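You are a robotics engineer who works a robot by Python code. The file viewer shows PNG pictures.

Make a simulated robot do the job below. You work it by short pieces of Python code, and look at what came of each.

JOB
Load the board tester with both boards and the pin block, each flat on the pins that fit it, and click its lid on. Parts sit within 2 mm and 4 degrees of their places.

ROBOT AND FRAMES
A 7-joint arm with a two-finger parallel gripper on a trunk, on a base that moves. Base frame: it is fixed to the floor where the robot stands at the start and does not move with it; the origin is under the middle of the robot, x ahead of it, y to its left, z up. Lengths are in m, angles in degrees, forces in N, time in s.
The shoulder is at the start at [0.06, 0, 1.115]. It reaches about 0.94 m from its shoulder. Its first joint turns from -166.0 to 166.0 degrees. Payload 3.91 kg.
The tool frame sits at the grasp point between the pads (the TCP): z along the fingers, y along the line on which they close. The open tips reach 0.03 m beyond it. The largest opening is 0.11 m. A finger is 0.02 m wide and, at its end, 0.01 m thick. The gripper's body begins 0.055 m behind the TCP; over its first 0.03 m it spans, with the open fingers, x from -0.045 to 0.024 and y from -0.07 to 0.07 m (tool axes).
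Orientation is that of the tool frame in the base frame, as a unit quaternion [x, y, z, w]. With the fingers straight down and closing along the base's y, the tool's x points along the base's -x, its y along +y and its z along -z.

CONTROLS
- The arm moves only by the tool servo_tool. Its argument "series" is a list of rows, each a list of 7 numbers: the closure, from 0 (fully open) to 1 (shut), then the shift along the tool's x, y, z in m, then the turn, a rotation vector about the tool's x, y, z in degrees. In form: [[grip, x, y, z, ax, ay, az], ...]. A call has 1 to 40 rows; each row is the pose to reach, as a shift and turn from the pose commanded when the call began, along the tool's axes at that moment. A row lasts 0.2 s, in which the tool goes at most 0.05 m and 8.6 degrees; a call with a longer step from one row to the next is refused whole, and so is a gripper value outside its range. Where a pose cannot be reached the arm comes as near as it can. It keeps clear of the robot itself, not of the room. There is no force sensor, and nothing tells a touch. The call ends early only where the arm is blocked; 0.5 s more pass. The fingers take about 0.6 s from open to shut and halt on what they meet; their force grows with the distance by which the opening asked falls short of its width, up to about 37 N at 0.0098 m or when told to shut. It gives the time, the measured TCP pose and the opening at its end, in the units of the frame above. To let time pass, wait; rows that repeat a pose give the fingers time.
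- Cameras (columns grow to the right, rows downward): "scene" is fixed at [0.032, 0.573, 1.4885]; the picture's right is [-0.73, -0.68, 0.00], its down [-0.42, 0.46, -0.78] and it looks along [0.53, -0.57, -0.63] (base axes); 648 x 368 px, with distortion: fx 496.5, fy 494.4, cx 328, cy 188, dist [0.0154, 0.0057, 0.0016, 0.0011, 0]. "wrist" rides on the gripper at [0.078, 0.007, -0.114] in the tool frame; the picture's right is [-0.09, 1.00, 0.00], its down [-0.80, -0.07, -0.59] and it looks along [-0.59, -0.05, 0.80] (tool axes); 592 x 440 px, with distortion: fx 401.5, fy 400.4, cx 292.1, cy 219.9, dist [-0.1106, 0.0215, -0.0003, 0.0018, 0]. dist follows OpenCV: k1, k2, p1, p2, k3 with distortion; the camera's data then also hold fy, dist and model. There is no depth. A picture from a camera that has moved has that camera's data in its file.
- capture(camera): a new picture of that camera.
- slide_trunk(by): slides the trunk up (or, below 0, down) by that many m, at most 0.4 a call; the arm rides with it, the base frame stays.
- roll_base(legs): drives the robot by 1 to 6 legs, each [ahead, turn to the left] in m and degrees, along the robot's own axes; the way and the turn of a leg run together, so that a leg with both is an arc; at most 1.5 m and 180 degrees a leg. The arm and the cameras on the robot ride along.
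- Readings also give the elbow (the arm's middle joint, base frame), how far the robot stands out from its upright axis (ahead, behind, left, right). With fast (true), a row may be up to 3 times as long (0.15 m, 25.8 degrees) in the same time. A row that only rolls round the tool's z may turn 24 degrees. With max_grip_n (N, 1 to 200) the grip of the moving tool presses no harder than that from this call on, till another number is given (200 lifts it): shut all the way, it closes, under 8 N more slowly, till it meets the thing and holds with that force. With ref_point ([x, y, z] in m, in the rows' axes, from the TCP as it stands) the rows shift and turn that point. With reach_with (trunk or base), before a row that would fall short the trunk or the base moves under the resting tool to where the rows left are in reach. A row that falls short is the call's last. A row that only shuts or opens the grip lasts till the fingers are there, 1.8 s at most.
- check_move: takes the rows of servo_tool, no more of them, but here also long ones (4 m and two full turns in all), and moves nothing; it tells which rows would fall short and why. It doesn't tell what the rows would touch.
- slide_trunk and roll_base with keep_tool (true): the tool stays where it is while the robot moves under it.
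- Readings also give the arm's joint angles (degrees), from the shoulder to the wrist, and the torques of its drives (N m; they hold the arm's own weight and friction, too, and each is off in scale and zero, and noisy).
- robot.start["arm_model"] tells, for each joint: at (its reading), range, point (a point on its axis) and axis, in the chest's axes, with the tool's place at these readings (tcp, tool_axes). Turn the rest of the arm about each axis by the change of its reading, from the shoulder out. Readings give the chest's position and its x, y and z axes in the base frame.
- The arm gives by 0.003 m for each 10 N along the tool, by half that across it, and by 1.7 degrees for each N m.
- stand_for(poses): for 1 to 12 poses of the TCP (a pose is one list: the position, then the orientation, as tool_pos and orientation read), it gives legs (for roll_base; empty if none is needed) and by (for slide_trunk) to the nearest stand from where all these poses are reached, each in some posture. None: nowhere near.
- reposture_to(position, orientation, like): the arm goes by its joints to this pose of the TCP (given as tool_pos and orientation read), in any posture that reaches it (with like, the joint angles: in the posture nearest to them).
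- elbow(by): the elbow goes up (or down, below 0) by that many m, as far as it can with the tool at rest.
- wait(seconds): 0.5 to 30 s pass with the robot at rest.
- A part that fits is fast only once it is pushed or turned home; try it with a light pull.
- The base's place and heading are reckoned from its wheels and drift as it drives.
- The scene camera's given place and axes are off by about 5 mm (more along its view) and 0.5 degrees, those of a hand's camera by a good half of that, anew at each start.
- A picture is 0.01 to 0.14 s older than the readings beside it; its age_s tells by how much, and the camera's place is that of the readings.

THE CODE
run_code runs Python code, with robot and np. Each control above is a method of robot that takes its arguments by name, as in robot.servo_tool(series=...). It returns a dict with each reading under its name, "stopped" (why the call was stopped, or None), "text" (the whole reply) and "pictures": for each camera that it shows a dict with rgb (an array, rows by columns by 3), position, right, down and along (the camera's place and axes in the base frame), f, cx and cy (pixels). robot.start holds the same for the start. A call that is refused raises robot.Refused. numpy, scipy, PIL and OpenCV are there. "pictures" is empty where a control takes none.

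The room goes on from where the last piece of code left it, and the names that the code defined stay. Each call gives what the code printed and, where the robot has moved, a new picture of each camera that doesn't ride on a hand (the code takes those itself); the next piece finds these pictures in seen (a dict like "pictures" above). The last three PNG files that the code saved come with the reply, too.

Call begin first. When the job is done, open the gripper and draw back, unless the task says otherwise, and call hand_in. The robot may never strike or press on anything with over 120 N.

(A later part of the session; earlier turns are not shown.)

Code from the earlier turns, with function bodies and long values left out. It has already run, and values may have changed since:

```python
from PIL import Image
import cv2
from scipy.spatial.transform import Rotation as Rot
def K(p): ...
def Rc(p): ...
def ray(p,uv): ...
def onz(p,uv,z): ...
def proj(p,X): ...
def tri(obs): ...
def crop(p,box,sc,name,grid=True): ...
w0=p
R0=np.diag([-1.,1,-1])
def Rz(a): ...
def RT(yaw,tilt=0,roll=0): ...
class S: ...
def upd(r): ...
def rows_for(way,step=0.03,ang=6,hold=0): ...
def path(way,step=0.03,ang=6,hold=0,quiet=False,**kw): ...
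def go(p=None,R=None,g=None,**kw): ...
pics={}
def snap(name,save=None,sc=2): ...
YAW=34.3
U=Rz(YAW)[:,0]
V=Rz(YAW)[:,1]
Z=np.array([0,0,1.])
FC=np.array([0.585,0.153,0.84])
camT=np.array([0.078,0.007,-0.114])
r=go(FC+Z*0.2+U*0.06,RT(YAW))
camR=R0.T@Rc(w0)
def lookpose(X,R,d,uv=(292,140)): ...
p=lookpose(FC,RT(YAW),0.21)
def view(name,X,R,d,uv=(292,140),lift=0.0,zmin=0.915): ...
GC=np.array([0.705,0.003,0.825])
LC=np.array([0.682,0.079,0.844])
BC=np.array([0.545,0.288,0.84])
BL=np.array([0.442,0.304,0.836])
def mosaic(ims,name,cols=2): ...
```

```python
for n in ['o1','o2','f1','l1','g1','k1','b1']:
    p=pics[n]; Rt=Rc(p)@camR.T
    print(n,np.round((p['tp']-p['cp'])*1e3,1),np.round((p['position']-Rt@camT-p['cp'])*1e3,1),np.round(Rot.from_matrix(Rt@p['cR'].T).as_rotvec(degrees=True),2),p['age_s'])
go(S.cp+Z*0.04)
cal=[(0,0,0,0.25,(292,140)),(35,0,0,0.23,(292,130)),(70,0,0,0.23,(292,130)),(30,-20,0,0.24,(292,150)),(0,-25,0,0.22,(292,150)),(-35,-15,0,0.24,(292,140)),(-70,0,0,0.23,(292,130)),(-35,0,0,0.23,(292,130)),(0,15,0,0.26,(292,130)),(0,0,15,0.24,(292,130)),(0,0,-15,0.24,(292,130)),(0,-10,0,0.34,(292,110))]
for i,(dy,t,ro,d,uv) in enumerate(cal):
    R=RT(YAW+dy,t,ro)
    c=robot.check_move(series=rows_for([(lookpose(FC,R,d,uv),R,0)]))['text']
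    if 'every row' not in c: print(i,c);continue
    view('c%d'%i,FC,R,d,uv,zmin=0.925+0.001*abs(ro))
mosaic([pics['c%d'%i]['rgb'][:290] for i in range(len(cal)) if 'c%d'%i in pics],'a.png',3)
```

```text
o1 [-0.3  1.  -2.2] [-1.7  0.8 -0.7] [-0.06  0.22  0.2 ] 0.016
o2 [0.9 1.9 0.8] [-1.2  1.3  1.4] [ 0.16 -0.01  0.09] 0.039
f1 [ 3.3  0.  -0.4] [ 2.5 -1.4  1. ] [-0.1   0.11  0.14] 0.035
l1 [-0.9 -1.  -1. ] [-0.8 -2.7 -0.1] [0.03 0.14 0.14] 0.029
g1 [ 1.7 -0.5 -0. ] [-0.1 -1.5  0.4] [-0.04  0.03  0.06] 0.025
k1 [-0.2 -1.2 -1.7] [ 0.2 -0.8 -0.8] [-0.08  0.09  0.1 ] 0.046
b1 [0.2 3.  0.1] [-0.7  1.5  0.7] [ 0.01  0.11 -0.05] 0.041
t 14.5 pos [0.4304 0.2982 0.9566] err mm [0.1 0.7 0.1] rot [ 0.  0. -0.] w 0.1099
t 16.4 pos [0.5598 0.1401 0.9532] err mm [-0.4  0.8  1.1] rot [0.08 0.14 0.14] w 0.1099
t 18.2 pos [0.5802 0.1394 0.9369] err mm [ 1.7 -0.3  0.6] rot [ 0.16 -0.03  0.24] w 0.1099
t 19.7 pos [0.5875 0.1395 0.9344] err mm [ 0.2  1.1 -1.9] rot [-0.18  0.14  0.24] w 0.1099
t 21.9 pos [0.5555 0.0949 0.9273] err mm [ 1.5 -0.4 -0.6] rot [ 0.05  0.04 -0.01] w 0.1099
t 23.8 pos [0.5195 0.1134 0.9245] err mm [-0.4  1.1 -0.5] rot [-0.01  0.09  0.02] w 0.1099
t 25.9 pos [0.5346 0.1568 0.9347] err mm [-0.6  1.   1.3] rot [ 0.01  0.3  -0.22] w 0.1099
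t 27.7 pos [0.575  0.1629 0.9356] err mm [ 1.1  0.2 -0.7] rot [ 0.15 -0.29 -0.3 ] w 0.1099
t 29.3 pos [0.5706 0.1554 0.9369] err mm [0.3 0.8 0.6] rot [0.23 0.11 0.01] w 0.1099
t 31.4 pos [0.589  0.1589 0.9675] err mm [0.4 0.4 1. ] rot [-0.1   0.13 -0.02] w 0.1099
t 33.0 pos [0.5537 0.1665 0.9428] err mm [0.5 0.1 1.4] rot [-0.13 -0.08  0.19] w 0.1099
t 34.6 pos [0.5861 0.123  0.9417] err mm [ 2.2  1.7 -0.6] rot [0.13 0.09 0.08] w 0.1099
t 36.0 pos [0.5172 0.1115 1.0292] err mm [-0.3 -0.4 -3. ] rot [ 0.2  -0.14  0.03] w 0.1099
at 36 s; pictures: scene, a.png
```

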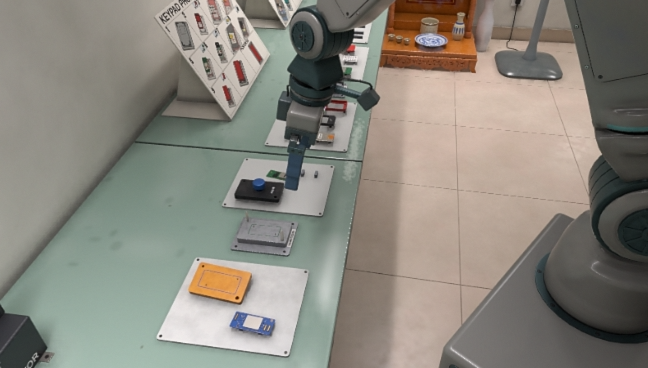

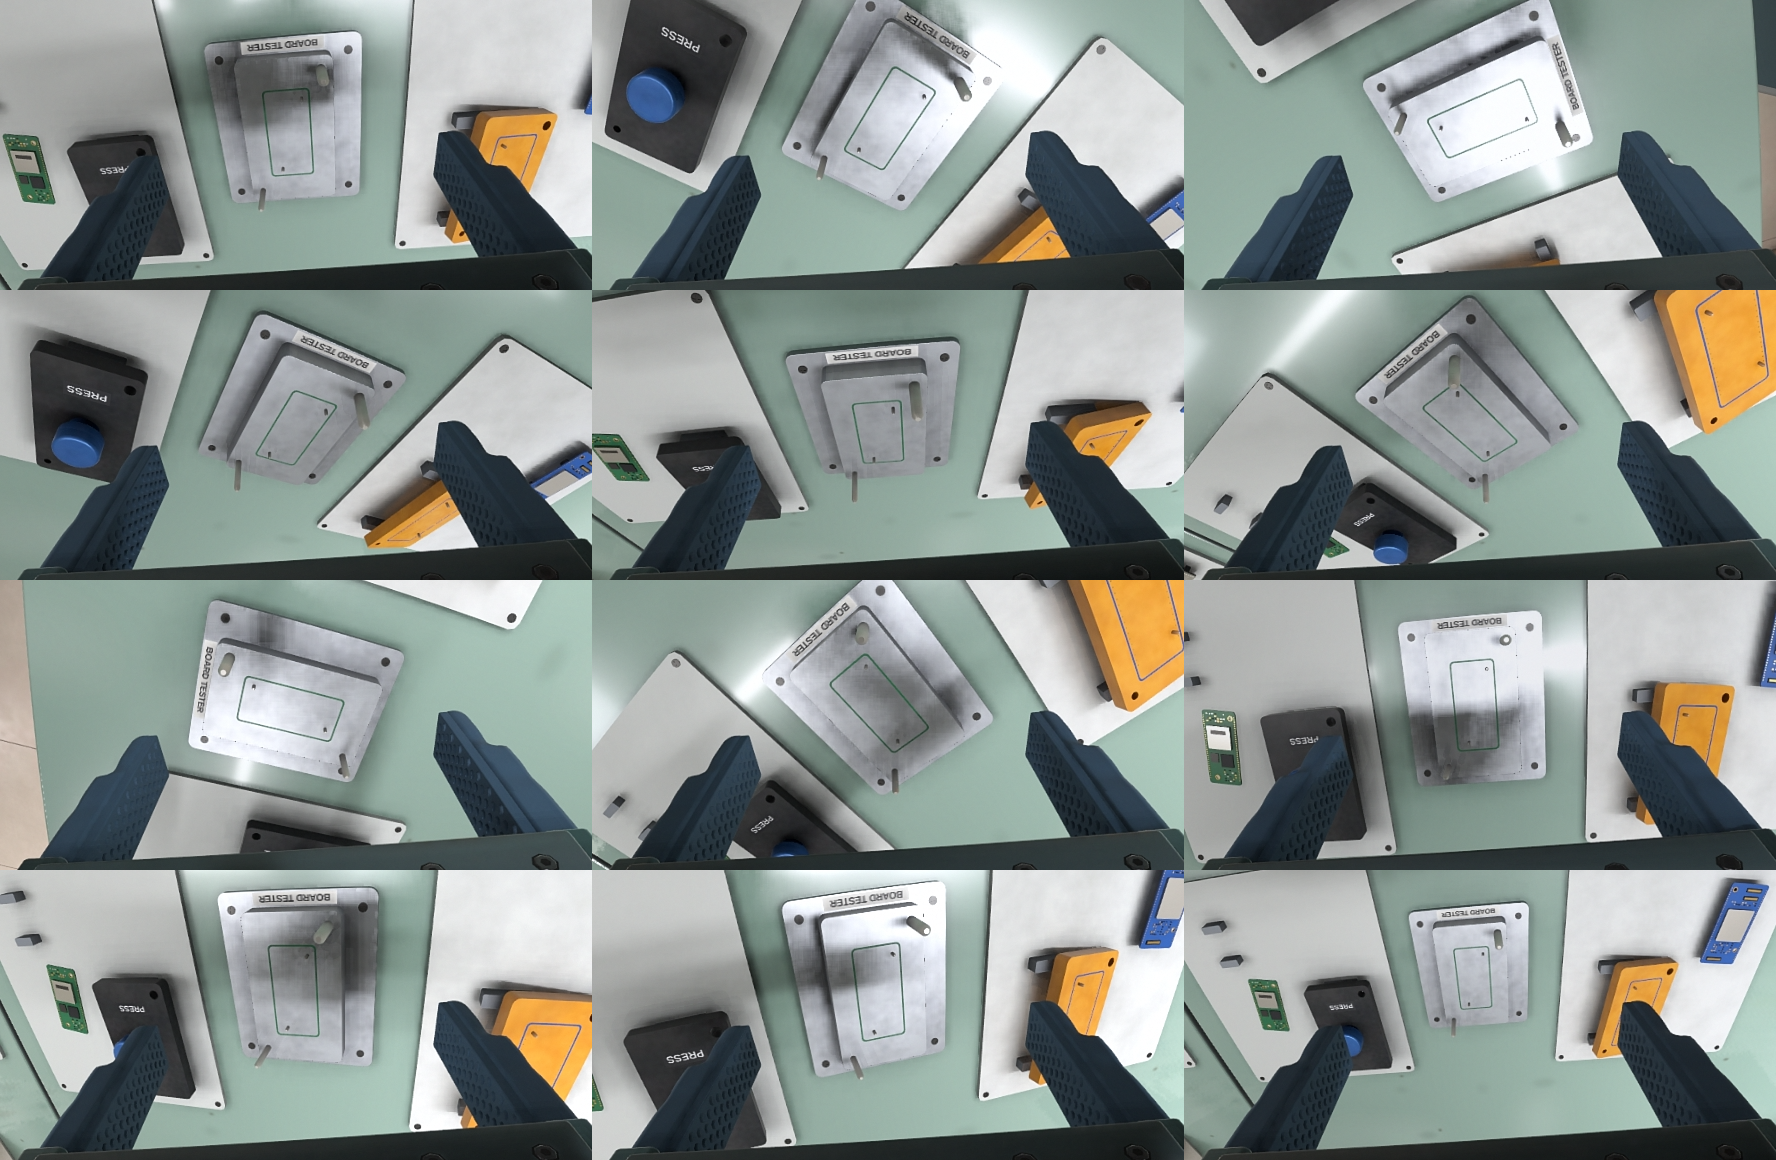

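```python
from scipy import ndimage as ndi
from scipy.optimize import least_squares
def gray(p): return p['rgb'].astype(float)@[.299,.587,.114]
def blob(p,uv,r,search=7,dark=True,G=None):
    # r: expected radius in px
    G=gray(p) if G is None else G
    if not dark: G=255-G
    u,v=uv;m=int(search+2.2*r+3)
    if not(r+2<u<590-r and r+2<v<285): return None
    x0,y0=max(0,int(u)-m),max(0,int(v)-m)
    W=G[y0:int(v)+m+1,x0:int(u)+m+1]
    D=ndi.gaussian_filter(W,r*1.5)-ndi.gaussian_filter(W,r*0.5)
    yy,xx=np.mgrid[:W.shape[0],:W.shape[1]]
    D[np.hypot(xx+x0-u,yy+y0-v)>search]=-1e9
    cy,cx=np.unravel_index(D.argmax(),D.shape);c=np.array([cx,cy],float)
    th=np.linspace(0,2*np.pi,32,endpoint=False);rs=np.arange(0,r*1.5+1.5,0.1)
    for it in range(3):
        P=ndi.map_coordinates(W,[c[1]+np.outer(np.sin(th),rs),c[0]+np.outer(np.cos(th),rs)],order=3,mode='nearest')
        gP=ndi.gaussian_filter1d(P,5,axis=1,order=1);gP[:,rs<r*0.4]=0
        k=gP.argmax(1);E=c+np.c_[np.cos(th),np.sin(th)]*rs[k][:,None]
        (ex,ey),(a,b),an=cv2.fitEllipse(E.astype(np.float32));c=np.array([ex,ey])
    ca,sa=np.cos(np.radians(an)),np.sin(np.radians(an));d=E-c
    q=np.hypot((d[:,0]*ca+d[:,1]*sa)/(a/2),(-d[:,0]*sa+d[:,1]*ca)/(b/2))
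    return dict(c=c+[x0,y0],a=min(a,b)/2,b=max(a,b)/2,res=np.std(q)*r,con=np.median(P[:,-1])-np.median(P[:,0]))
L={}
for n,uv in dict(F0=(230,72),F1=(337,63),F2=(339,176),F3=(247.5,182)).items(): L[n]=onz(pics['o2'],uv,0.826)[0]
for n,uv in dict(A0=(55.5,248),A1=(216,238.5),A2=(162,4),B0=(387,228),B1=(560,216)).items(): L[n]=onz(pics['o2'],uv,0.824)[0]
L['A2']=np.array([0.5495,0.035,0.824]);L['A3']=np.array([0.641,-0.0995,0.824]);L['B2']=np.array([0.4625,0.165,0.824]);L['B3']=np.array([0.371,0.3,0.824])
print(L)
def detect(p,L,search=7,cam=None):
    o={};cam=cam or p
    for n,X in L.items():
        dd=(X-cam['position'])@Rc(cam)
        if dd[2]<0.05 or np.hypot(dd[0],dd[1])/dd[2]>1: continue
        uv=proj(cam,X)[0];r=401*(0.0025 if n[0]=='F' else 0.0021)/np.linalg.norm(dd)
        try:b=blob(p,uv,r,search)
        except Exception as e: b=None
        if b and b['res']<0.22 and b['con']>25 and 0.75<b['b']/r<1.45 and b['a']/b['b']>0.45: o[n]=b['c']
    return o
OBS={n:detect(p,L) for n,p in pics.items()}
for n in OBS: print(n,{k:tuple(np.round(v-proj(pics[n],L[k])[0],1)) for k,v in OBS[n].items()})
```

```text
{'F0': array([0.565 , 0.0939, 0.826 ]), 'F1': array([0.5229, 0.1567, 0.826 ]), 'F2': array([0.5993, 0.2079, 0.826 ]), 'F3': array([0.6413, 0.1446, 0.826 ]), 'A0': array([0.8031, 0.0099, 0.824 ]), 'A1': array([0.7124, 0.1456, 0.824 ]), 'A2': array([0.5495, 0.035 , 0.824 ]), 'B0': array([0.6247, 0.2773, 0.824 ]), 'B1': array([0.5332, 0.413 , 0.824 ]), 'A3': array([ 0.641 , -0.0995,  0.824 ]), 'B2': array([0.4625, 0.165 , 0.824 ]), 'B3': array([0.371, 0.3  , 0.824])}
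o1 {'F2': (np.float64(-0.1), np.float64(-0.8)), 'F3': (np.float64(-0.0), np.float64(-0.4)), 'A1': (np.float64(-0.1), np.float64(-1.3)), 'B0': (np.float64(-0.2), np.float64(-1.9))}
o2 {'F0': (np.float64(-0.2), np.float64(0.0)), 'F1': (np.float64(0.2), np.float64(0.1)), 'F2': (np.float64(-0.1), np.float64(-0.1)), 'F3': (np.float64(0.2), np.float64(0.2)), 'A0': (np.float64(-0.4), np.float64(0.1)), 'A1': (np.float64(0.1), np.float64(0.1)), 'B0': (np.float64(-0.1), np.float64(-0.1)), 'B1': (np.float64(0.0), np.float64(0.4))}
f1 {'F0': (np.float64(-3.1), np.float64(1.2)), 'F1': (np.float64(-2.1), np.float64(1.1)), 'F2': (np.float64(-1.8), np.float64(1.1)), 'F3': (np.float64(-1.9), np.float64(1.7)), 'A1': (np.float64(-2.0), np.float64(2.0)), 'B0': (np.float64(-1.3), np.float64(1.3))}
l1 {'F2': (np.float64(-3.1), np.float64(0.1)), 'F3': (np.float64(-3.0), np.float64(0.8)), 'A1': (np.float64(-0.9), np.float64(0.1))}
g1 {'F3': (np.float64(-2.0), np.float64(0.3)), 'A0': (np.float64(-0.7), np.float64(1.0))}
k1 {'F2': (np.float64(0.3), np.float64(1.8)), 'B0': (np.float64(-1.8), np.float64(0.9))}
b1 {}
c0 {'F0': (np.float64(1.3), np.float64(-1.9)), 'F1': (np.float64(1.5), np.float64(-1.8)), 'F2': (np.float64(1.1), np.float64(-1.8)), 'F3': (np.float64(1.5), np.float64(-1.3)), 'A1': (np.float64(1.2), np.float64(-1.1)), 'B0': (np.float64(1.0), np.float64(-1.6))}
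c1 {'F0': (np.float64(-2.5), np.float64(-5.6)), 'F1': (np.float64(-1.6), np.float64(-4.5)), 'F2': (np.float64(-1.6), np.float64(-3.6)), 'F3': (np.float64(-2.2), np.float64(-3.6))}
c2 {'F0': (np.float64(2.9), np.float64(-4.6)), 'F2': (np.float64(2.2), np.float64(-3.0)), 'F3': (np.float64(2.0), np.float64(-3.5)), 'B0': (np.float64(2.7), np.float64(-1.6))}
c3 {'F0': (np.float64(-0.5), np.float64(-3.0)), 'F1': (np.float64(0.2), np.float64(-2.5)), 'F2': (np.float64(0.1), np.float64(-1.7)), 'F3': (np.float64(-0.1), np.float64(-1.6)), 'B0': (np.float64(0.7), np.float64(-0.5))}
c4 {'F0': (np.float64(-3.0), np.float64(-1.3)), 'F1': (np.float64(-2.2), np.float64(-1.5)), 'F2': (np.float64(-2.1), np.float64(-0.9)), 'F3': (np.float64(-2.0), np.float64(-0.6)), 'A1': (np.float64(-1.8), np.float64(0.7)), 'B0': (np.float64(-1.8), np.float64(0.3))}
c5 {'F0': (np.float64(1.7), np.float64(2.1)), 'F1': (np.float64(1.7), np.float64(2.8)), 'F2': (np.float64(0.4), np.float64(1.4)), 'F3': (np.float64(1.2), np.float64(1.2)), 'A1': (np.float64(0.5), np.float64(1.5))}
c6 {'F0': (np.float64(0.2), np.float64(3.3)), 'F1': (np.float64(0.4), np.float64(3.6)), 'F2': (np.float64(-0.3), np.float64(3.0)), 'A1': (np.float64(-0.6), np.float64(2.6))}
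c7 {'F0': (np.float64(-1.1), np.float64(-1.6)), 'F1': (np.float64(-0.9), np.float64(-1.9)), 'F2': (np.float64(-1.3), np.float64(-1.9)), 'F3': (np.float64(-0.5), np.float64(-1.5))}
c8 {'F0': (np.float64(-1.0), np.float64(-1.0)), 'F1': (np.float64(-0.1), np.float64(-1.1)), 'F2': (np.float64(-0.0), np.float64(-0.6)), 'F3': (np.float64(-0.4), np.float64(0.1)), 'A1': (np.float64(-0.7), np.float64(-0.3)), 'B0': (np.float64(0.1), np.float64(-1.0))}
c9 {'F0': (np.float64(0.2), np.float64(-1.2)), 'F1': (np.float64(0.7), np.float64(-1.3)), 'F2': (np.float64(0.5), np.float64(-1.4)), 'F3': (np.float64(0.6), np.float64(-0.8)), 'A0': (np.float64(-0.8), np.float64(-0.3)), 'A1': (np.float64(-0.2), np.float64(-0.6)), 'B0': (np.float64(-0.3), np.float64(-1.4))}
c10 {'F0': (np.float64(-3.1), np.float64(-1.4)), 'F1': (np.float64(-2.1), np.float64(-1.4)), 'F2': (np.float64(-1.9), np.float64(-1.0)), 'F3': (np.float64(-2.1), np.float64(-0.5)), 'A1': (np.float64(-1.5), np.float64(-0.3)), 'B0': (np.float64(-1.0), np.float64(-0.7))}
c11 {'F0': (np.float64(0.2), np.float64(0.7)), 'F1': (np.float64(0.5), np.float64(0.7)), 'F2': (np.float64(0.4), np.float64(0.6)), 'F3': (np.float64(0.5), np.float64(0.9)), 'A0': (np.float64(0.1), np.float64(1.1)), 'A1': (np.float64(0.5), np.float64(0.9)), 'B0': (np.float64(0.3), np.float64(0.6)), 'B1': (np.float64(0.4), np.float64(1.1))}
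at 36 s; pictures: none, as the robot has not moved
```

```python
def camof(tp,tR,hT,hR):
    Rm=tR@hR
    return dict(position=tp+tR@hT,right=Rm[:,0],down=Rm[:,1],along=Rm[:,2],f=401.5,fy=400.4,cx=292.1,cy=219.9,dist=w0['dist'])
def fproj(o,Rm,X):
    X=(np.reshape(X,(-1,3))-o)@Rm; x=X[:,0]/X[:,2];y=X[:,1]/X[:,2];r2=x*x+y*y
    k1,k2,p1,p2,_=w0['dist'];k=1+k1*r2+k2*r2*r2
    return np.c_[401.5*(x*k+2*p1*x*y+p2*(r2+2*x*x))+292.1,400.4*(y*k+p1*(r2+2*y*y)+2*p2*x*y)+219.9]
rv=lambda v:Rot.from_rotvec(v).as_matrix()
def BA(names,OBS,L,sp=0.0004,sr=0.1,spx=0.12,src='cp'):
    ln=[k for k in L if sum(k in OBS[n] for n in names)>=2]
    x0=np.r_[np.zeros(6),np.concatenate([L[k] for k in ln]),np.zeros(6*len(names))]
    def un(x):
        return camT+x[:3],rv(x[3:6])@camR,dict(zip(ln,x[6:6+3*len(ln)].reshape(-1,3))),x[6+3*len(ln):].reshape(-1,6)
    def f(x,det=False):
        hT,hR,LL,D=un(x);res=[];
        for n,d in zip(names,D):
            p=pics[n];tp=p[src]+d[:3];tR=rv(d[3:])@p['cR']
            ks=[k for k in OBS[n] if k in LL]
            if ks: res.append(((fproj(tp+tR@hT,tR@hR,[LL[k] for k in ks])-[OBS[n][k] for k in ks])/spx).ravel())
        res=np.concatenate(res)
        if det: return res*spx
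        return np.r_[res,(D[:,:3]/sp).ravel(),(D[:,3:]/np.radians(sr)).ravel(),x[:3]/0.003,x[3:6]/np.radians(0.3)]
    s=least_squares(f,x0,x_scale=0.001,loss='soft_l1',f_scale=2)
    cov=np.linalg.inv(s.jac.T@s.jac)
    print('cost',s.cost,'px rms',f(s.x,True).std(),'he',s.x[:3]*1e3,np.degrees(s.x[3:6]),'sd',np.sqrt(np.diag(cov)[:3])*1e3,np.degrees(np.sqrt(np.diag(cov)[3:6])))
    return un(s.x)
names=[n for n in pics]
hT,hR,LL,D=BA(names,OBS,L)
for n,d in zip(names,D): print(n,np.round(d[:3]*1e3,2),np.round(np.degrees(d[3:]),2),np.round((pics[n]['tp']-pics[n]['cp'])*1e3,1))
for k in LL: print(k,LL[k])
```

```text
cost 107.90168682711091 px rms 0.04877800655132726 he [-0.3819 -3.1371  1.2859] [-0.208   0.1625 -0.1942] sd [0.4654 0.3893 0.8976] [0.063  0.0879 0.1033]
o1 [-0.31  0.5  -1.  ] [0.09 0.09 0.09] [-0.3  1.  -2.2]
o2 [-0.3   1.13  0.98] [ 0.12 -0.14  0.04] [0.9 1.9 0.8]
f1 [ 2.46 -0.57 -0.63] [-0.08  0.04  0.05] [ 3.3  0.  -0.4]
l1 [-0.95 -1.19 -0.26] [-0.13  0.04  0.02] [-0.9 -1.  -1. ]
g1 [ 0.28 -0.46 -0.37] [-0.06  0.   -0.12] [ 1.7 -0.5 -0. ]
k1 [-0.64 -1.05 -0.27] [-0.07  0.09 -0.07] [-0.2 -1.2 -1.7]
b1 [0. 0. 0.] [-0.  0. -0.] [0.2 3.  0.1]
c0 [-0.79  0.31  1.07] [0.04 0.04 0.04] [-0.4  0.8  1.1]
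c1 [ 0.73 -0.31  0.25] [-0.02 -0.1   0.1 ] [ 1.7 -0.3  0.6]
c2 [-0.21  1.02  0.06] [0.04 0.02 0.22] [ 0.2  1.1 -1.9]
c3 [ 0.19 -0.11  0.06] [ 0.05 -0.   -0.07] [ 1.5 -0.4 -0.6]
c4 [-0.79  0.88 -0.85] [0.01 0.07 0.03] [-0.4  1.1 -0.5]
c5 [0.24 0.66 0.82] [-0.03  0.06 -0.08] [-0.6  1.   1.3]
c6 [ 0.41 -0.38  0.94] [ 0.01 -0.09 -0.31] [ 1.1  0.2 -0.7]
c7 [0.71 0.02 0.32] [ 0.04 -0.05 -0.02] [0.3 0.8 0.6]
c8 [ 0.18 -0.09  0.1 ] [-0.03 -0.03 -0.1 ] [0.4 0.4 1. ]
c9 [ 0.16 -0.72  1.39] [-0.06 -0.12  0.19] [0.5 0.1 1.4]
c10 [ 0.65  1.04 -1.03] [0.03 0.01 0.01] [ 2.2  1.7 -0.6]
c11 [-1.39 -0.24 -1.75] [0.03 0.06 0.02] [-0.3 -0.4 -3. ]
F0 [0.5672 0.0919 0.8236]
F1 [0.5249 0.1549 0.8236]
F2 [0.6012 0.2061 0.8236]
F3 [0.6436 0.1431 0.8236]
A0 [0.8042 0.0085 0.8229]
A1 [0.7129 0.1439 0.8235]
B0 [0.6255 0.2743 0.8235]
B1 [0.5346 0.4105 0.8232]
at 36 s; pictures: none, as the robot has not moved
```

```python
for p in pics.values(): p['mp']=0.4*p['cp']+0.6*p['tp']
hT,hR,LL,D=BA(names,OBS,L,sp=0.0006,sr=0.12,spx=0.08,src='mp')
for k in LL: print(k,LL[k])
L.update(LL)
def locate(p,LL_=None,sp=0.002,sr=0.15,spx=0.08,search=7,extra=None):
    # tool pose from the dots, with a weak prior on the commanded pose
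    LL_=LL_ or LL
    o=detect(p,LL_,search,camof(p['tp'],p['cR'],hT,hR));ks=list(o)
    X=[LL_[k] for k in ks];uv=[o[k] for k in ks]
    def f(d,det=False):
        tp=p['tp']+d[:3];tR=rv(d[3:])@p['cR']
        r=(fproj(tp+tR@hT,tR@hR,X)-uv).ravel() if ks else np.zeros(0)
        if det:return r
        return np.r_[r/spx,d[:3]/sp,d[3:]/np.radians(sr)]
    s=least_squares(f,np.zeros(6),x_scale=0.001,loss='soft_l1',f_scale=2)
    p['vp']=p['tp']+s.x[:3];p['vR']=rv(s.x[3:])@p['cR'];p['cam']=camof(p['vp'],p['vR'],hT,hR);p['ks']=ks;p['rms']=f(s.x,True).std() if ks else 0
    return p
UVZ=Rz(YAW)
def rep(p,tag=''):
    print(tag,'vis-cmd uvz',np.round((p['vp']-p['cp'])@UVZ*1e3,2),'read-cmd',np.round((p['tp']-p['cp'])@UVZ*1e3,2),'rot',np.round(Rot.from_matrix(p['vR']@p['cR'].T).as_rotvec(degrees=True)@UVZ,2),p['ks'],round(p['rms'],3))
P0=lookpose(FC,RT(YAW),0.21)
go(P0,RT(YAW),quiet=True);rep(locate(snap('t')))
for i in range(3):
    upd(robot.wait(seconds=1));rep(locate(snap('t')),'wait')
for d in [U*.0005,U*.0005,U*.0005,-U*.0005,-U*.0005,V*.0005,V*.0005,-V*.0005,-V*.0005,-Z*.001,-Z*.001,-Z*.002,Z*.004,Z*0,Z*0]:
    go(S.cp+d,quiet=True);rep(locate(snap('t')),str(np.round(d@UVZ*1e3,1)))
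```

```text
cost 43.8816507883876 px rms 0.03193984500793325 he [-0.7489 -2.9857  1.4381] [-0.1645  0.2103 -0.2296] sd [0.4659 0.4201 1.0126] [0.0655 0.0826 0.1078]
F0 [0.5677 0.0922 0.8233]
F1 [0.5253 0.1551 0.8232]
F2 [0.6016 0.2065 0.8231]
F3 [0.644  0.1434 0.8231]
A0 [0.805  0.0089 0.8225]
A1 [0.7134 0.1443 0.8231]
B0 [0.6258 0.2746 0.823 ]
B1 [0.5345 0.4088 0.8242]
 vis-cmd uvz [ 0.87  1.16 -0.97] read-cmd [ 0.76  2.41 -0.84] rot [-0.06  0.12 -0.02] ['F0', 'F1', 'F2', 'F3', 'A1'] 0.037
wait vis-cmd uvz [ 0.53  1.17 -0.54] read-cmd [ 0.68  2.47 -0.64] rot [-0.06 -0.09 -0.03] ['F0', 'F1', 'F2', 'F3', 'A1', 'B0'] 0.047
wait vis-cmd uvz [ 0.53  1.16 -0.53] read-cmd [ 0.68  2.47 -0.64] rot [-0.06 -0.08 -0.03] ['F0', 'F1', 'F2', 'F3', 'A1', 'B0'] 0.048
wait vis-cmd uvz [ 0.55  1.16 -0.54] read-cmd [ 0.68  2.47 -0.64] rot [-0.06 -0.08 -0.03] ['F0', 'F1', 'F2', 'F3', 'A1', 'B0'] 0.048
[0.5 0.  0. ] vis-cmd uvz [ 0.02  1.15 -0.56] read-cmd [ 0.18  2.47 -0.64] rot [-0.06 -0.1  -0.03] ['F0', 'F1', 'F2', 'F3', 'A1', 'B0'] 0.049
[0.5 0.  0. ] vis-cmd uvz [ 0.86  1.34 -0.51] read-cmd [ 0.83  1.32 -1.14] rot [-0.09 -0.03 -0.02] ['F0', 'F1', 'F2', 'F3', 'A1', 'B0'] 0.037
[0.5 0.  0. ] vis-cmd uvz [ 0.34  1.42 -0.54] read-cmd [ 0.25  1.37 -1.14] rot [-0.09 -0.01 -0.02] ['F0', 'F1', 'F2', 'F3', 'A1', 'B0'] 0.037
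[-0.5 -0.   0. ] vis-cmd uvz [1.11 1.71 0.22] read-cmd [1.94 0.81 0.86] rot [-0.06 -0.02 -0.01] ['F0', 'F1', 'F2', 'F3', 'A1', 'B0'] 0.041
[-0.5 -0.   0. ] vis-cmd uvz [ 1.17  1.25 -0.07] read-cmd [ 2.02  1.09 -1.44] rot [-0.11 -0.05 -0.03] ['F0', 'F1', 'F2', 'F3', 'A1', 'B0'] 0.025
[0.  0.5 0. ] vis-cmd uvz [ 1.22  0.75 -0.03] read-cmd [ 2.08  0.67 -1.44] rot [-0.12 -0.05 -0.02] ['F0', 'F1', 'F2', 'F3', 'A1', 'B0'] 0.027
[0.  0.5 0. ] vis-cmd uvz [1.28 0.21 0.02] read-cmd [ 2.16  0.11 -1.34] rot [-0.1  -0.05 -0.02] ['F0', 'F1', 'F2', 'F3', 'A1', 'B0'] 0.029
[-0.  -0.5  0. ] vis-cmd uvz [ 0.01  1.51 -0.27] read-cmd [0.46 2.02 0.46] rot [-0.04 -0.07 -0.02] ['F0', 'F1', 'F2', 'F3', 'A1', 'B0'] 0.053
[-0.  -0.5  0. ] vis-cmd uvz [ 0.19  2.12 -0.12] read-cmd [0.51 2.6  0.46] rot [-0.04 -0.04 -0.01] ['F0', 'F1', 'F2', 'F3', 'A1', 'B0'] 0.054
[ 0.  0. -1.] vis-cmd uvz [ 0.49  1.26 -0.21] read-cmd [1.6  0.65 0.06] rot [-0.13 -0.03 -0.03] ['F0', 'F1', 'F2', 'F3', 'A1'] 0.023
[ 0.  0. -1.] vis-cmd uvz [ 0.8   1.2  -0.41] read-cmd [ 1.25  1.73 -0.64] rot [-0.12 -0.06 -0.01] ['F0', 'F1', 'F2', 'F3', 'A1'] 0.046
[ 0.  0. -2.] vis-cmd uvz [1.   1.31 0.1 ] read-cmd [1.26 0.15 1.16] rot [-0.18 -0.13 -0.01] ['F0', 'F1', 'F2', 'F3', 'A1'] 0.101
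[0. 0. 4.] vis-cmd uvz [ 1.17  1.28 -1.05] read-cmd [ 0.75  1.35 -0.94] rot [-0.06 -0.04 -0.04] ['F0', 'F1', 'F2', 'F3', 'A1', 'B0'] 0.036
[0. 0. 0.] vis-cmd uvz [ 1.24  1.25 -1.13] read-cmd [ 0.92  1.24 -1.04] rot [-0.07 -0.05 -0.04] ['F0', 'F1', 'F2', 'F3', 'A1', 'B0'] 0.028
[0. 0. 0.] vis-cmd uvz [ 1.22  1.24 -1.15] read-cmd [ 0.92  1.24 -1.04] rot [-0.09 -0.06 -0.04] ['F0', 'F1', 'F2', 'F3', 'A1', 'B0'] 0.032
at 46 s; pictures: scene
```

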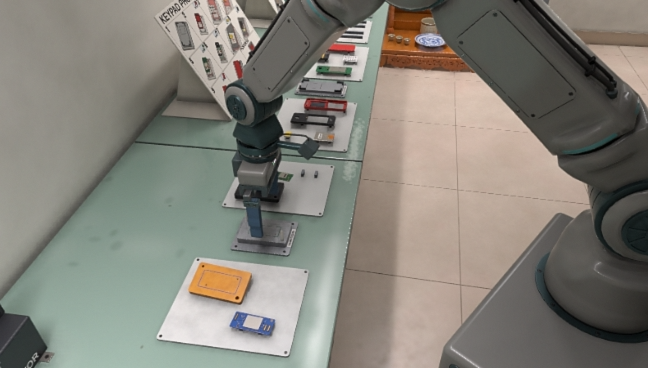

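```python
def settle(t=0.8): upd(robot.wait(seconds=t))
for d in [Z*0,U*.0005,U*.0005,U*.0005,-U*.0005,-U*.0005,-U*.0005,V*.0005,V*.0005,V*.0005,-V*.0005,-V*.0005,-V*.0005,-Z*.001,-Z*.001,-Z*.002,-Z*.004,Z*.008,U*.0002,U*.0002,U*.0002,V*.0002,V*.0002,V*.0002]:
    go(S.cp+d,quiet=True);settle();p=locate(snap('t'));print(np.round((S.cp-P0)@UVZ*1e3,2),np.round((p['vp']-P0)@UVZ*1e3,2),end=' ');rep(p)
print(S.r['text'])
```

```text
[ 0.5 -0.   0. ] [ 1.7   1.23 -1.13]  vis-cmd uvz [ 1.2   1.23 -1.13] read-cmd [ 0.92  1.24 -1.04] rot [-0.07 -0.06 -0.04] ['F0', 'F1', 'F2', 'F3', 'A1', 'B0'] 0.026
[ 1. -0.  0.] [ 1.81  1.39 -0.24]  vis-cmd uvz [ 0.81  1.39 -0.24] read-cmd [ 2.2   2.08 -2.54] rot [-0.13 -0.07 -0.03] ['F0', 'F1', 'F2', 'F3', 'A1', 'B0'] 0.036
[ 1.5 -0.   0. ] [ 1.8   1.39 -0.25]  vis-cmd uvz [ 0.3   1.39 -0.25] read-cmd [ 1.7   2.08 -2.54] rot [-0.12 -0.06 -0.03] ['F0', 'F1', 'F2', 'F3', 'A1', 'B0'] 0.045
[ 2. -0.  0.] [ 2.96  1.61 -0.3 ]  vis-cmd uvz [ 0.96  1.61 -0.3 ] read-cmd [ 0.42  1.64 -0.14] rot [-0.1  -0.02 -0.02] ['F0', 'F1', 'F2', 'F3', 'A1', 'B0'] 0.042
[ 1.5 -0.   0. ] [ 3.    1.58 -0.29]  vis-cmd uvz [ 1.5   1.58 -0.29] read-cmd [ 1.    1.59 -0.14] rot [-0.09 -0.03 -0.02] ['F0', 'F1', 'F2', 'F3', 'A1', 'B0'] 0.053
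[ 1. -0.  0.] [ 2.21  0.54 -0.48]  vis-cmd uvz [ 1.21  0.54 -0.48] read-cmd [ 1.46 -0.08 -0.74] rot [-0.11 -0.07 -0.03] ['F0', 'F1', 'F2', 'F3', 'A1', 'B0'] 0.048
[ 0.5 -0.   0. ] [ 2.19  0.55 -0.48]  vis-cmd uvz [ 1.69  0.55 -0.48] read-cmd [ 1.96 -0.08 -0.74] rot [-0.11 -0.07 -0.03] ['F0', 'F1', 'F2', 'F3', 'A1', 'B0'] 0.05
[0.5 0.5 0. ] [ 2.27  1.63 -0.5 ]  vis-cmd uvz [ 1.77  1.13 -0.5 ] read-cmd [ 1.85 -0.02 -0.04] rot [-0.1  -0.01 -0.03] ['F0', 'F1', 'F2', 'F3', 'A1', 'B0'] 0.047
[0.5 1.  0. ] [2.22 2.73 0.34]  vis-cmd uvz [1.72 1.73 0.34] read-cmd [2.72 0.58 0.36] rot [-0.11 -0.03 -0.02] ['F0', 'F1', 'F2', 'F3', 'A1', 'B0'] 0.043
[0.5 1.5 0. ] [1.42 2.55 0.23]  vis-cmd uvz [0.92 1.05 0.23] read-cmd [ 1.34  0.54 -0.84] rot [-0.08 -0.01 -0.02] ['F0', 'F1', 'F2', 'F3', 'A1', 'B0'] 0.044
[0.5 1.  0. ] [1.38 2.53 0.18]  vis-cmd uvz [0.88 1.53 0.18] read-cmd [ 1.34  1.04 -0.84] rot [-0.06 -0.02 -0.01] ['F0', 'F1', 'F2', 'F3', 'A1', 'B0'] 0.041
[0.5 0.5 0. ] [1.66 1.73 0.04]  vis-cmd uvz [1.16 1.23 0.04] read-cmd [ 1.24  2.09 -0.74] rot [-0.1  -0.02 -0.02] ['F0', 'F1', 'F2', 'F3', 'A1', 'B0'] 0.034
[ 0.5 -0.   0. ] [ 1.86  0.86 -0.17]  vis-cmd uvz [ 1.36  0.86 -0.17] read-cmd [0.85 0.43 0.06] rot [-0.13 -0.06 -0.04] ['F0', 'F1', 'F2', 'F3', 'A1', 'B0'] 0.017
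[ 0.5 -0.  -1. ] [ 2.14 -0.1  -1.28]  vis-cmd uvz [ 1.64 -0.1  -0.28] read-cmd [ 3.06 -0.59 -0.14] rot [-0.11 -0.06 -0.04] ['F0', 'F1', 'F2', 'F3', 'A1', 'B0'] 0.037
[ 0.5 -0.  -2. ] [ 2.1   0.83 -2.43]  vis-cmd uvz [ 1.6   0.83 -0.43] read-cmd [ 2.27  0.92 -0.04] rot [-0.03 -0.08 -0.05] ['F0', 'F1', 'F2', 'F3', 'A1', 'B0'] 0.049
[ 0.5 -0.  -4. ] [ 1.96  0.87 -4.05]  vis-cmd uvz [ 1.46  0.87 -0.05] read-cmd [ 1.02  1.04 -0.04] rot [-0.04 -0.   -0.03] ['F0', 'F1', 'F2', 'F3'] 0.044
[ 0.5 -0.  -8. ] [ 1.96  0.98 -8.04]  vis-cmd uvz [ 1.46  0.98 -0.04] read-cmd [1.72 0.81 0.76] rot [-0.08 -0.07 -0.05] ['F0', 'F1', 'F2', 'F3'] 0.015
[ 0.5 -0.   0. ] [ 2.31  1.15 -0.13]  vis-cmd uvz [ 1.81  1.15 -0.13] read-cmd [ 2.05  0.95 -0.64] rot [-0.1  -0.04 -0.03] ['F0', 'F1', 'F2', 'F3', 'A1', 'B0'] 0.032
[ 0.7 -0.   0. ] [ 2.32  1.15 -0.07]  vis-cmd uvz [ 1.62  1.15 -0.07] read-cmd [ 1.85  0.95 -0.64] rot [-0.1  -0.02 -0.03] ['F0', 'F1', 'F2', 'F3', 'A1', 'B0'] 0.037
[ 0.9 -0.   0. ] [ 2.31  1.15 -0.08]  vis-cmd uvz [ 1.41  1.15 -0.08] read-cmd [ 1.65  0.95 -0.64] rot [-0.11 -0.03 -0.03] ['F0', 'F1', 'F2', 'F3', 'A1', 'B0'] 0.035
[ 1.1 -0.   0. ] [ 2.3   1.15 -0.07]  vis-cmd uvz [ 1.2   1.15 -0.07] read-cmd [ 1.45  0.95 -0.64] rot [-0.11 -0.04 -0.03] ['F0', 'F1', 'F2', 'F3', 'A1', 'B0'] 0.033
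[1.1 0.2 0. ] [ 2.31  1.15 -0.07]  vis-cmd uvz [ 1.21  0.95 -0.07] read-cmd [ 1.45  0.75 -0.64] rot [-0.1  -0.03 -0.03] ['F0', 'F1', 'F2', 'F3', 'A1', 'B0'] 0.033
[1.1 0.4 0. ] [ 1.53  1.04 -0.26]  vis-cmd uvz [ 0.43  0.64 -0.26] read-cmd [ 0.58 -0.19 -0.14] rot [-0.08 -0.03 -0.04] ['F0', 'F1', 'F2', 'F3', 'A1', 'B0'] 0.023
[1.1 0.6 0. ] [1.45 2.14 0.61]  vis-cmd uvz [0.35 1.54 0.61] read-cmd [0.28 2.36 0.86] rot [-0.09 -0.04 -0.01] ['F0', 'F1', 'F2', 'F3', 'A1', 'B0'] 0.059
time: 75.7
tool_pos: [0.5746, 0.1508, 0.9168]
orientation: [-0.295, 0.956, 0.0, 0.001]
grip_width: 0.1099
joint angles: [-25.4, 43.4, -12.6, 98.0, 13.5, 40.0, -28.6]
joint torques: [0.36, -21.6, -1.6, -5.43, -0.01, 0.11, -0.05]
elbow: [0.324, 0.1135, 1.3634]
trunk travel left (down, up): [-0.56, 0.05]
robot x, y, heading: [-0.0029, -0.003, 0.0]
stands out: [0.627, 0.25, 0.258, 0.258]
chest position: [0.0003, 0.0007, 1.1163]
chest axes: [[1.0, 0.0, -0.0001], [0.0, 1.0, -0.0002], [0.0001, 0.0002, 1.0]]
at 76 s; pictures: scene
```

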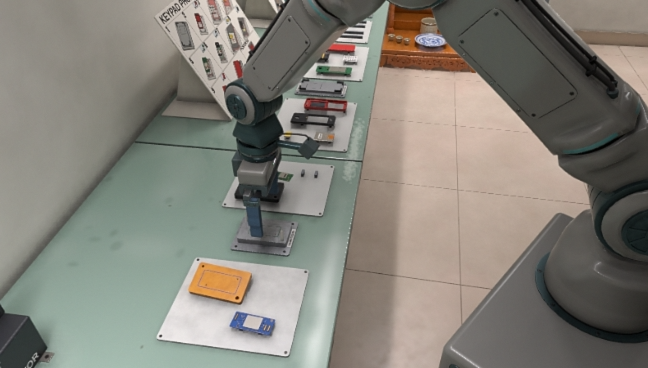

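```python
def trunk(by,quiet=True):
    r=robot.slide_trunk(by=float(by));upd(r);S.cp=S.cp+Z*by
    if r['stopped']: print('STOPPED',r['stopped'],r['text'])
    return r
for by in [-0.001,-0.0005,-0.0005,-0.002,-0.004,0.0003,0.0003,0.0074]:
    try: r=trunk(by)
    except robot.Refused as e: print(by,e);continue
    settle(0.5);p=locate(snap('t'));print(by,np.round((S.cp-P0)@UVZ*1e3,2),np.round((p['vp']-P0)@UVZ*1e3,2),r['chest position'],r['joint angles'],r['time'])
go(S.cp,quiet=True);settle();p=locate(snap('t'));rep(p)
go(S.cp+Z*.005,quiet=True);settle();p=locate(snap('t'));rep(p)
```

```text
-0.001 [ 1.1  0.6 -1. ] [ 1.6   2.16 -0.57] [0.0003, 0.0007, 1.1163] [-25.4, 43.5, -12.6, 98.0, 13.6, 39.9, -28.6] 76.2
-0.0005 [ 1.1  0.6 -1.5] [ 1.66  2.15 -1.69] [0.0004, 0.0007, 1.1163] [-25.3, 43.7, -12.6, 98.0, 13.6, 39.8, -28.6] 77.3
-0.0005 [ 1.1  0.6 -2. ] [ 1.66  2.15 -1.7 ] [0.0003, 0.0007, 1.1163] [-25.3, 43.7, -12.6, 98.0, 13.6, 39.8, -28.6] 78.3
-0.002 [ 1.1  0.6 -4. ] [ 1.83  2.43 -3.85] [0.0, 0.0003, 1.1126] [-25.6, 43.7, -12.8, 98.0, 13.9, 39.9, -28.8] 79.4
-0.004 [ 1.1  0.6 -8. ] [ 1.92  2.42 -7.81] [0.0001, -0.0001, 1.1076] [-25.4, 43.8, -12.6, 97.9, 13.7, 39.8, -28.7] 80.5
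0.0003 [ 1.1  0.6 -7.7] [ 1.92  2.38 -7.77] [0.0001, -0.0001, 1.1076] [-25.4, 43.8, -12.6, 97.9, 13.7, 39.7, -28.7] 81.5
0.0003 [ 1.1  0.6 -7.4] [ 1.92  2.39 -7.81] [0.0001, -0.0001, 1.1076] [-25.4, 43.8, -12.6, 97.9, 13.7, 39.7, -28.7] 82.5
0.0074 [1.1 0.6 0. ] [1.25 2.14 0.25] [0.0008, -0.0005, 1.1134] [-25.7, 43.4, -13.1, 98.1, 14.0, 40.1, -29.0] 83.8
 vis-cmd uvz [0.15 1.49 0.24] read-cmd [ 0.15  1.11 -0.34] rot [-0.07 -0.04 -0.01] ['F0', 'F1', 'F2', 'F3', 'A1', 'B0'] 0.058
 vis-cmd uvz [ 0.23  1.61 -0.87] read-cmd [-0.04  1.36 -0.64] rot [-0.08 -0.06 -0.03] ['F0', 'F1', 'F2', 'F3', 'A1', 'B0'] 0.015
at 87 s; pictures: scene
```

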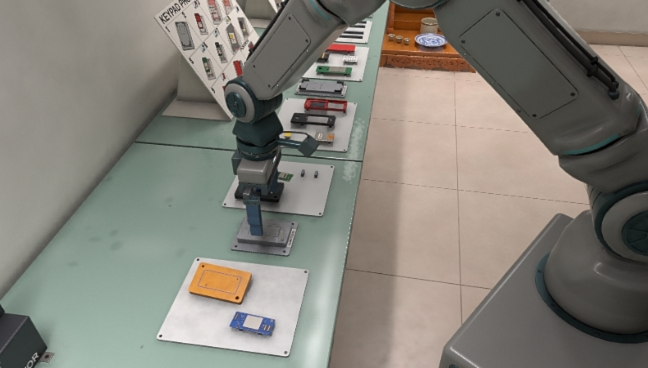

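```python
def setcams(names,D,src='mp'):
    for n,d in zip(names,D):
        p=pics[n];p['vp']=p[src]+d[:3];p['vR']=rv(d[3:])@p['cR'];p['cam']=camof(p['vp'],p['vR'],hT,hR)
setcams(names,D)
def W(u,v,z): return FC0+U*u+V*v+Z*z
FC0=np.mean([LL['F%d'%i] for i in range(4)],0);FC0[2]=0
def uvz(X): return (np.array(X)-FC0)@UVZ
print(FC0,[np.round(uvz(LL[k])*1e3,2) for k in LL])
def cproj(p,X): c=p['cam'];return fproj(c['position'],Rc(c),X)
def rect(p,c,z,hu,hv,res=0.0001,ang=0):
    # top view, rows along +u, columns along +v (like the wrist picture); c in (u,v)
    a=np.arange(-hu,hu+1e-9,res);b=np.arange(-hv,hv+1e-9,res)
    A,B=np.meshgrid(a,b,indexing='ij');ca,sa=np.cos(np.radians(ang)),np.sin(np.radians(ang))
    X=FC0+(c[0]+A*ca-B*sa)[...,None]*U+(c[1]+A*sa+B*ca)[...,None]*V+z*Z
    m=cproj(p,X).reshape(A.shape+(2,)).astype(np.float32)
    return cv2.remap(p['rgb'],m[...,0],m[...,1],cv2.INTER_CUBIC)
fn=['f1','c0','c1','c3','c4','c5','c6','c7','c8','c9','c10']
def sweep(ns,c,hu,hv,zs,fun,res=0.0003):
    out=[]
    for z in zs:
        I=[fun(rect(pics[n],c,z,hu,hv,res).astype(float)) for n in ns]
        I=[(i-i.mean())/i.std() for i in I]
        out.append(np.mean(I,0).var())
    out=np.array(out);k=out.argmax();k=min(max(k,2),len(zs)-3);q=np.polyfit(zs[k-2:k+3]-zs[k],out[k-2:k+3],2)
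    return zs[k]-q[1]/2/q[0],out.max()
gf=lambda I:(I[...,1]-I[...,0])/(I.sum(2)+60)
zf,q=sweep(fn,(0,0),0.032,0.017,np.arange(0.828,0.845,0.0005),gf);print(zf,q)
mosaic([rect(pics[n],(0,0),zf,0.05,0.035,0.00018) for n in fn+['c2']],'a.png',4)
```

```text
[0.5847 0.1493 0.    ] [array([-46.22, -37.63, 823.33]), array([-45.73,  38.27, 823.23]), array([ 46.22,  37.67, 823.13]), array([ 45.73, -38.31, 823.13]), array([ 102.85, -240.11,  822.46]), array([103.53, -76.72, 823.05]), array([104.63,  80.34, 822.96]), array([104.82, 242.66, 824.15])]
0.834990190543241 0.9139766448100798
at 87 s; pictures: a.png
```

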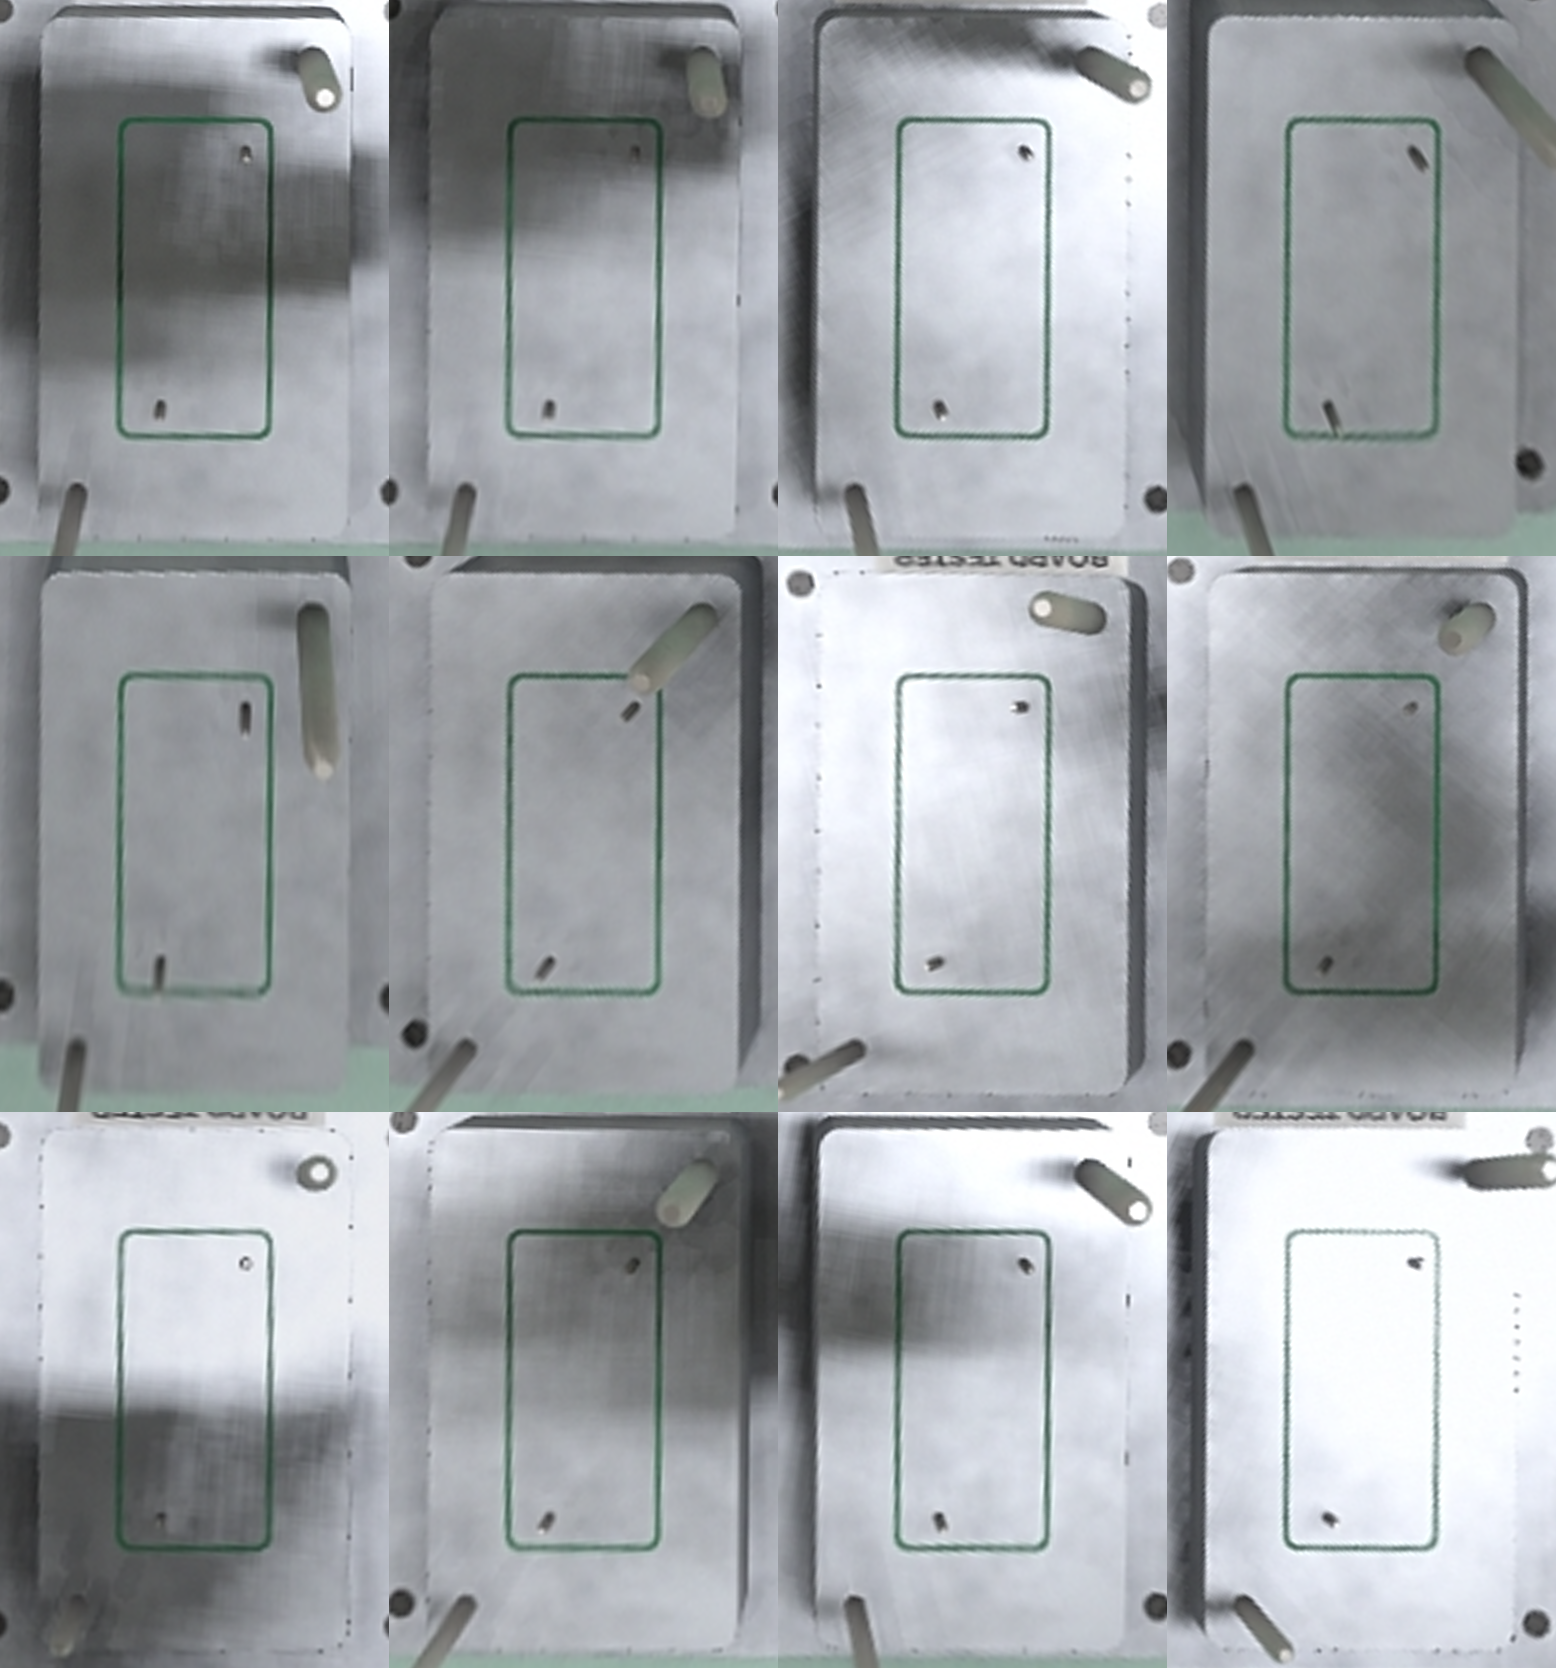

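```python
def side(p,c,z0,z1,hw,res=0.00005):
    # picture of the vertical plane through c=(u,v) facing the camera; rows top->down
    X0=W(c[0],c[1],0);d=X0-p['cam']['position'];d[2]=0;d/=np.linalg.norm(d);n=np.cross(Z,d)
    zs=np.arange(z1,z0,-res);ls=np.arange(-hw,hw+1e-9,res)
    X=X0+zs[:,None,None]*Z+ls[None,:,None]*n
    m=cproj(p,X).reshape(len(zs),len(ls),2).astype(np.float32)
    return cv2.remap(p['rgb'],m[...,0],m[...,1],cv2.INTER_CUBIC),ls,n@UVZ
def fitpin(ns,c,za,zb,r,verbose=True):
    c=np.array(c,float)
    for it in range(3):
        A=[];b=[];ws=[]
        for n in ns:
            I,ls,nn=side(pics[n],c,za,zb,r+0.0012,0.00003);g=I.astype(float).mean((0,2));dg=np.gradient(ndi.gaussian_filter1d(g,5))
            l=ls[np.where(ls<0,dg,9).argmin()];rr=ls[np.where(ls>0,dg,-9).argmax()]
            A.append(nn[:2]);b.append((l+rr)/2);ws.append(rr-l)
        A=np.array(A);b=np.array(b)
        d=least_squares(lambda d:(A@d-b)/0.00005,np.zeros(2),x_scale=1e-4,loss='soft_l1').x;c+=d
    if verbose:print(np.round(c*1e3,2),'res',np.round((A@d-b)*1e3,2),'w',np.round(np.array(ws)*1e3,2))
    return c
px=lambda x,y:np.array([y*0.00018-0.05,x*0.00018-0.035])
vs=['f1','c1','c2','c3','c4','c5','c6','c9','c10']
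SP0=fitpin(vs,px(246,151),zf+.0003,zf+.002,0.001)
SP1=fitpin(vs+['c7','c0'],px(161,406),zf+.0003,zf+.002,0.001)
BP0=fitpin(['c1','c2','c3','c4','c5','c6','c10'],px(312,60),zf+.004,zf+.015,0.003)
BP1=fitpin(['f1','c0','c1','c2','c3','c4','c5','c7','c9','c10'],px(78,493),zf+.002,zf+.012,0.002)
print(np.linalg.norm(SP0-SP1),np.linalg.norm(BP0-BP1))
def ticks(I,z1,res,st=0.001):
    I=I.copy()
    for k in range(int(np.ceil((z1-I.shape[0]*res)/st)),int(z1/st)+1):
        y=int((z1-k*st)/res);cv2.line(I,(0,y),(6,y),(255,0,0),1);cv2.putText(I,str(int(round(k*st*1e3))),(8,y+4),0,0.35,(255,0,0),1)
    return I
mosaic([ticks(side(pics[n],c,zf-.002,zf+.009,0.003,0.00003)[0],zf+.009,0.00003) for c in [SP0,SP1] for n in ['c3','c4','c5','c6','c10']],'a.png',5)
mosaic([ticks(side(pics[n],c,zf-.004,zf+.04,0.006,0.00008)[0],zf+.04,0.00008,0.002) for c in [BP0,BP1] for n in ['c3','c4','c5','c6','c10']],'b.png',10)
```

```text
[-22.91   9.12] res [ 0.03 -0.02  0.01 -0.03 -0.   -0.   -0.05  0.03 -0.02] w [1.95 1.92 1.86 2.07 1.95 1.83 2.04 1.89 1.92]
[22.96 -6.16] res [-0.02  0.01 -0.06 -0.    0.08 -0.1  -0.01  0.01  0.01 -0.01  0.02] w [1.86 2.1  1.77 1.83 1.77 1.95 1.95 1.86 1.8  1.89 2.01]
[-38.86  21.15] res [-0.02 -0.    0.01 -0.01  0.02 -0.04 -0.02] w [5.79 5.76 5.91 5.79 5.85 5.91 5.73]
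[ 38.85 -21.25] res [ 0.05 -0.01  0.01 -0.03 -0.01  0.07 -0.05 -0.02  0.01 -0.01] w [3.78 3.66 3.81 3.87 3.72 3.63 3.81 3.87 3.81 3.78]
0.04834820805203439 0.0885197391829262
at 87 s; pictures: a.png, b.png
```

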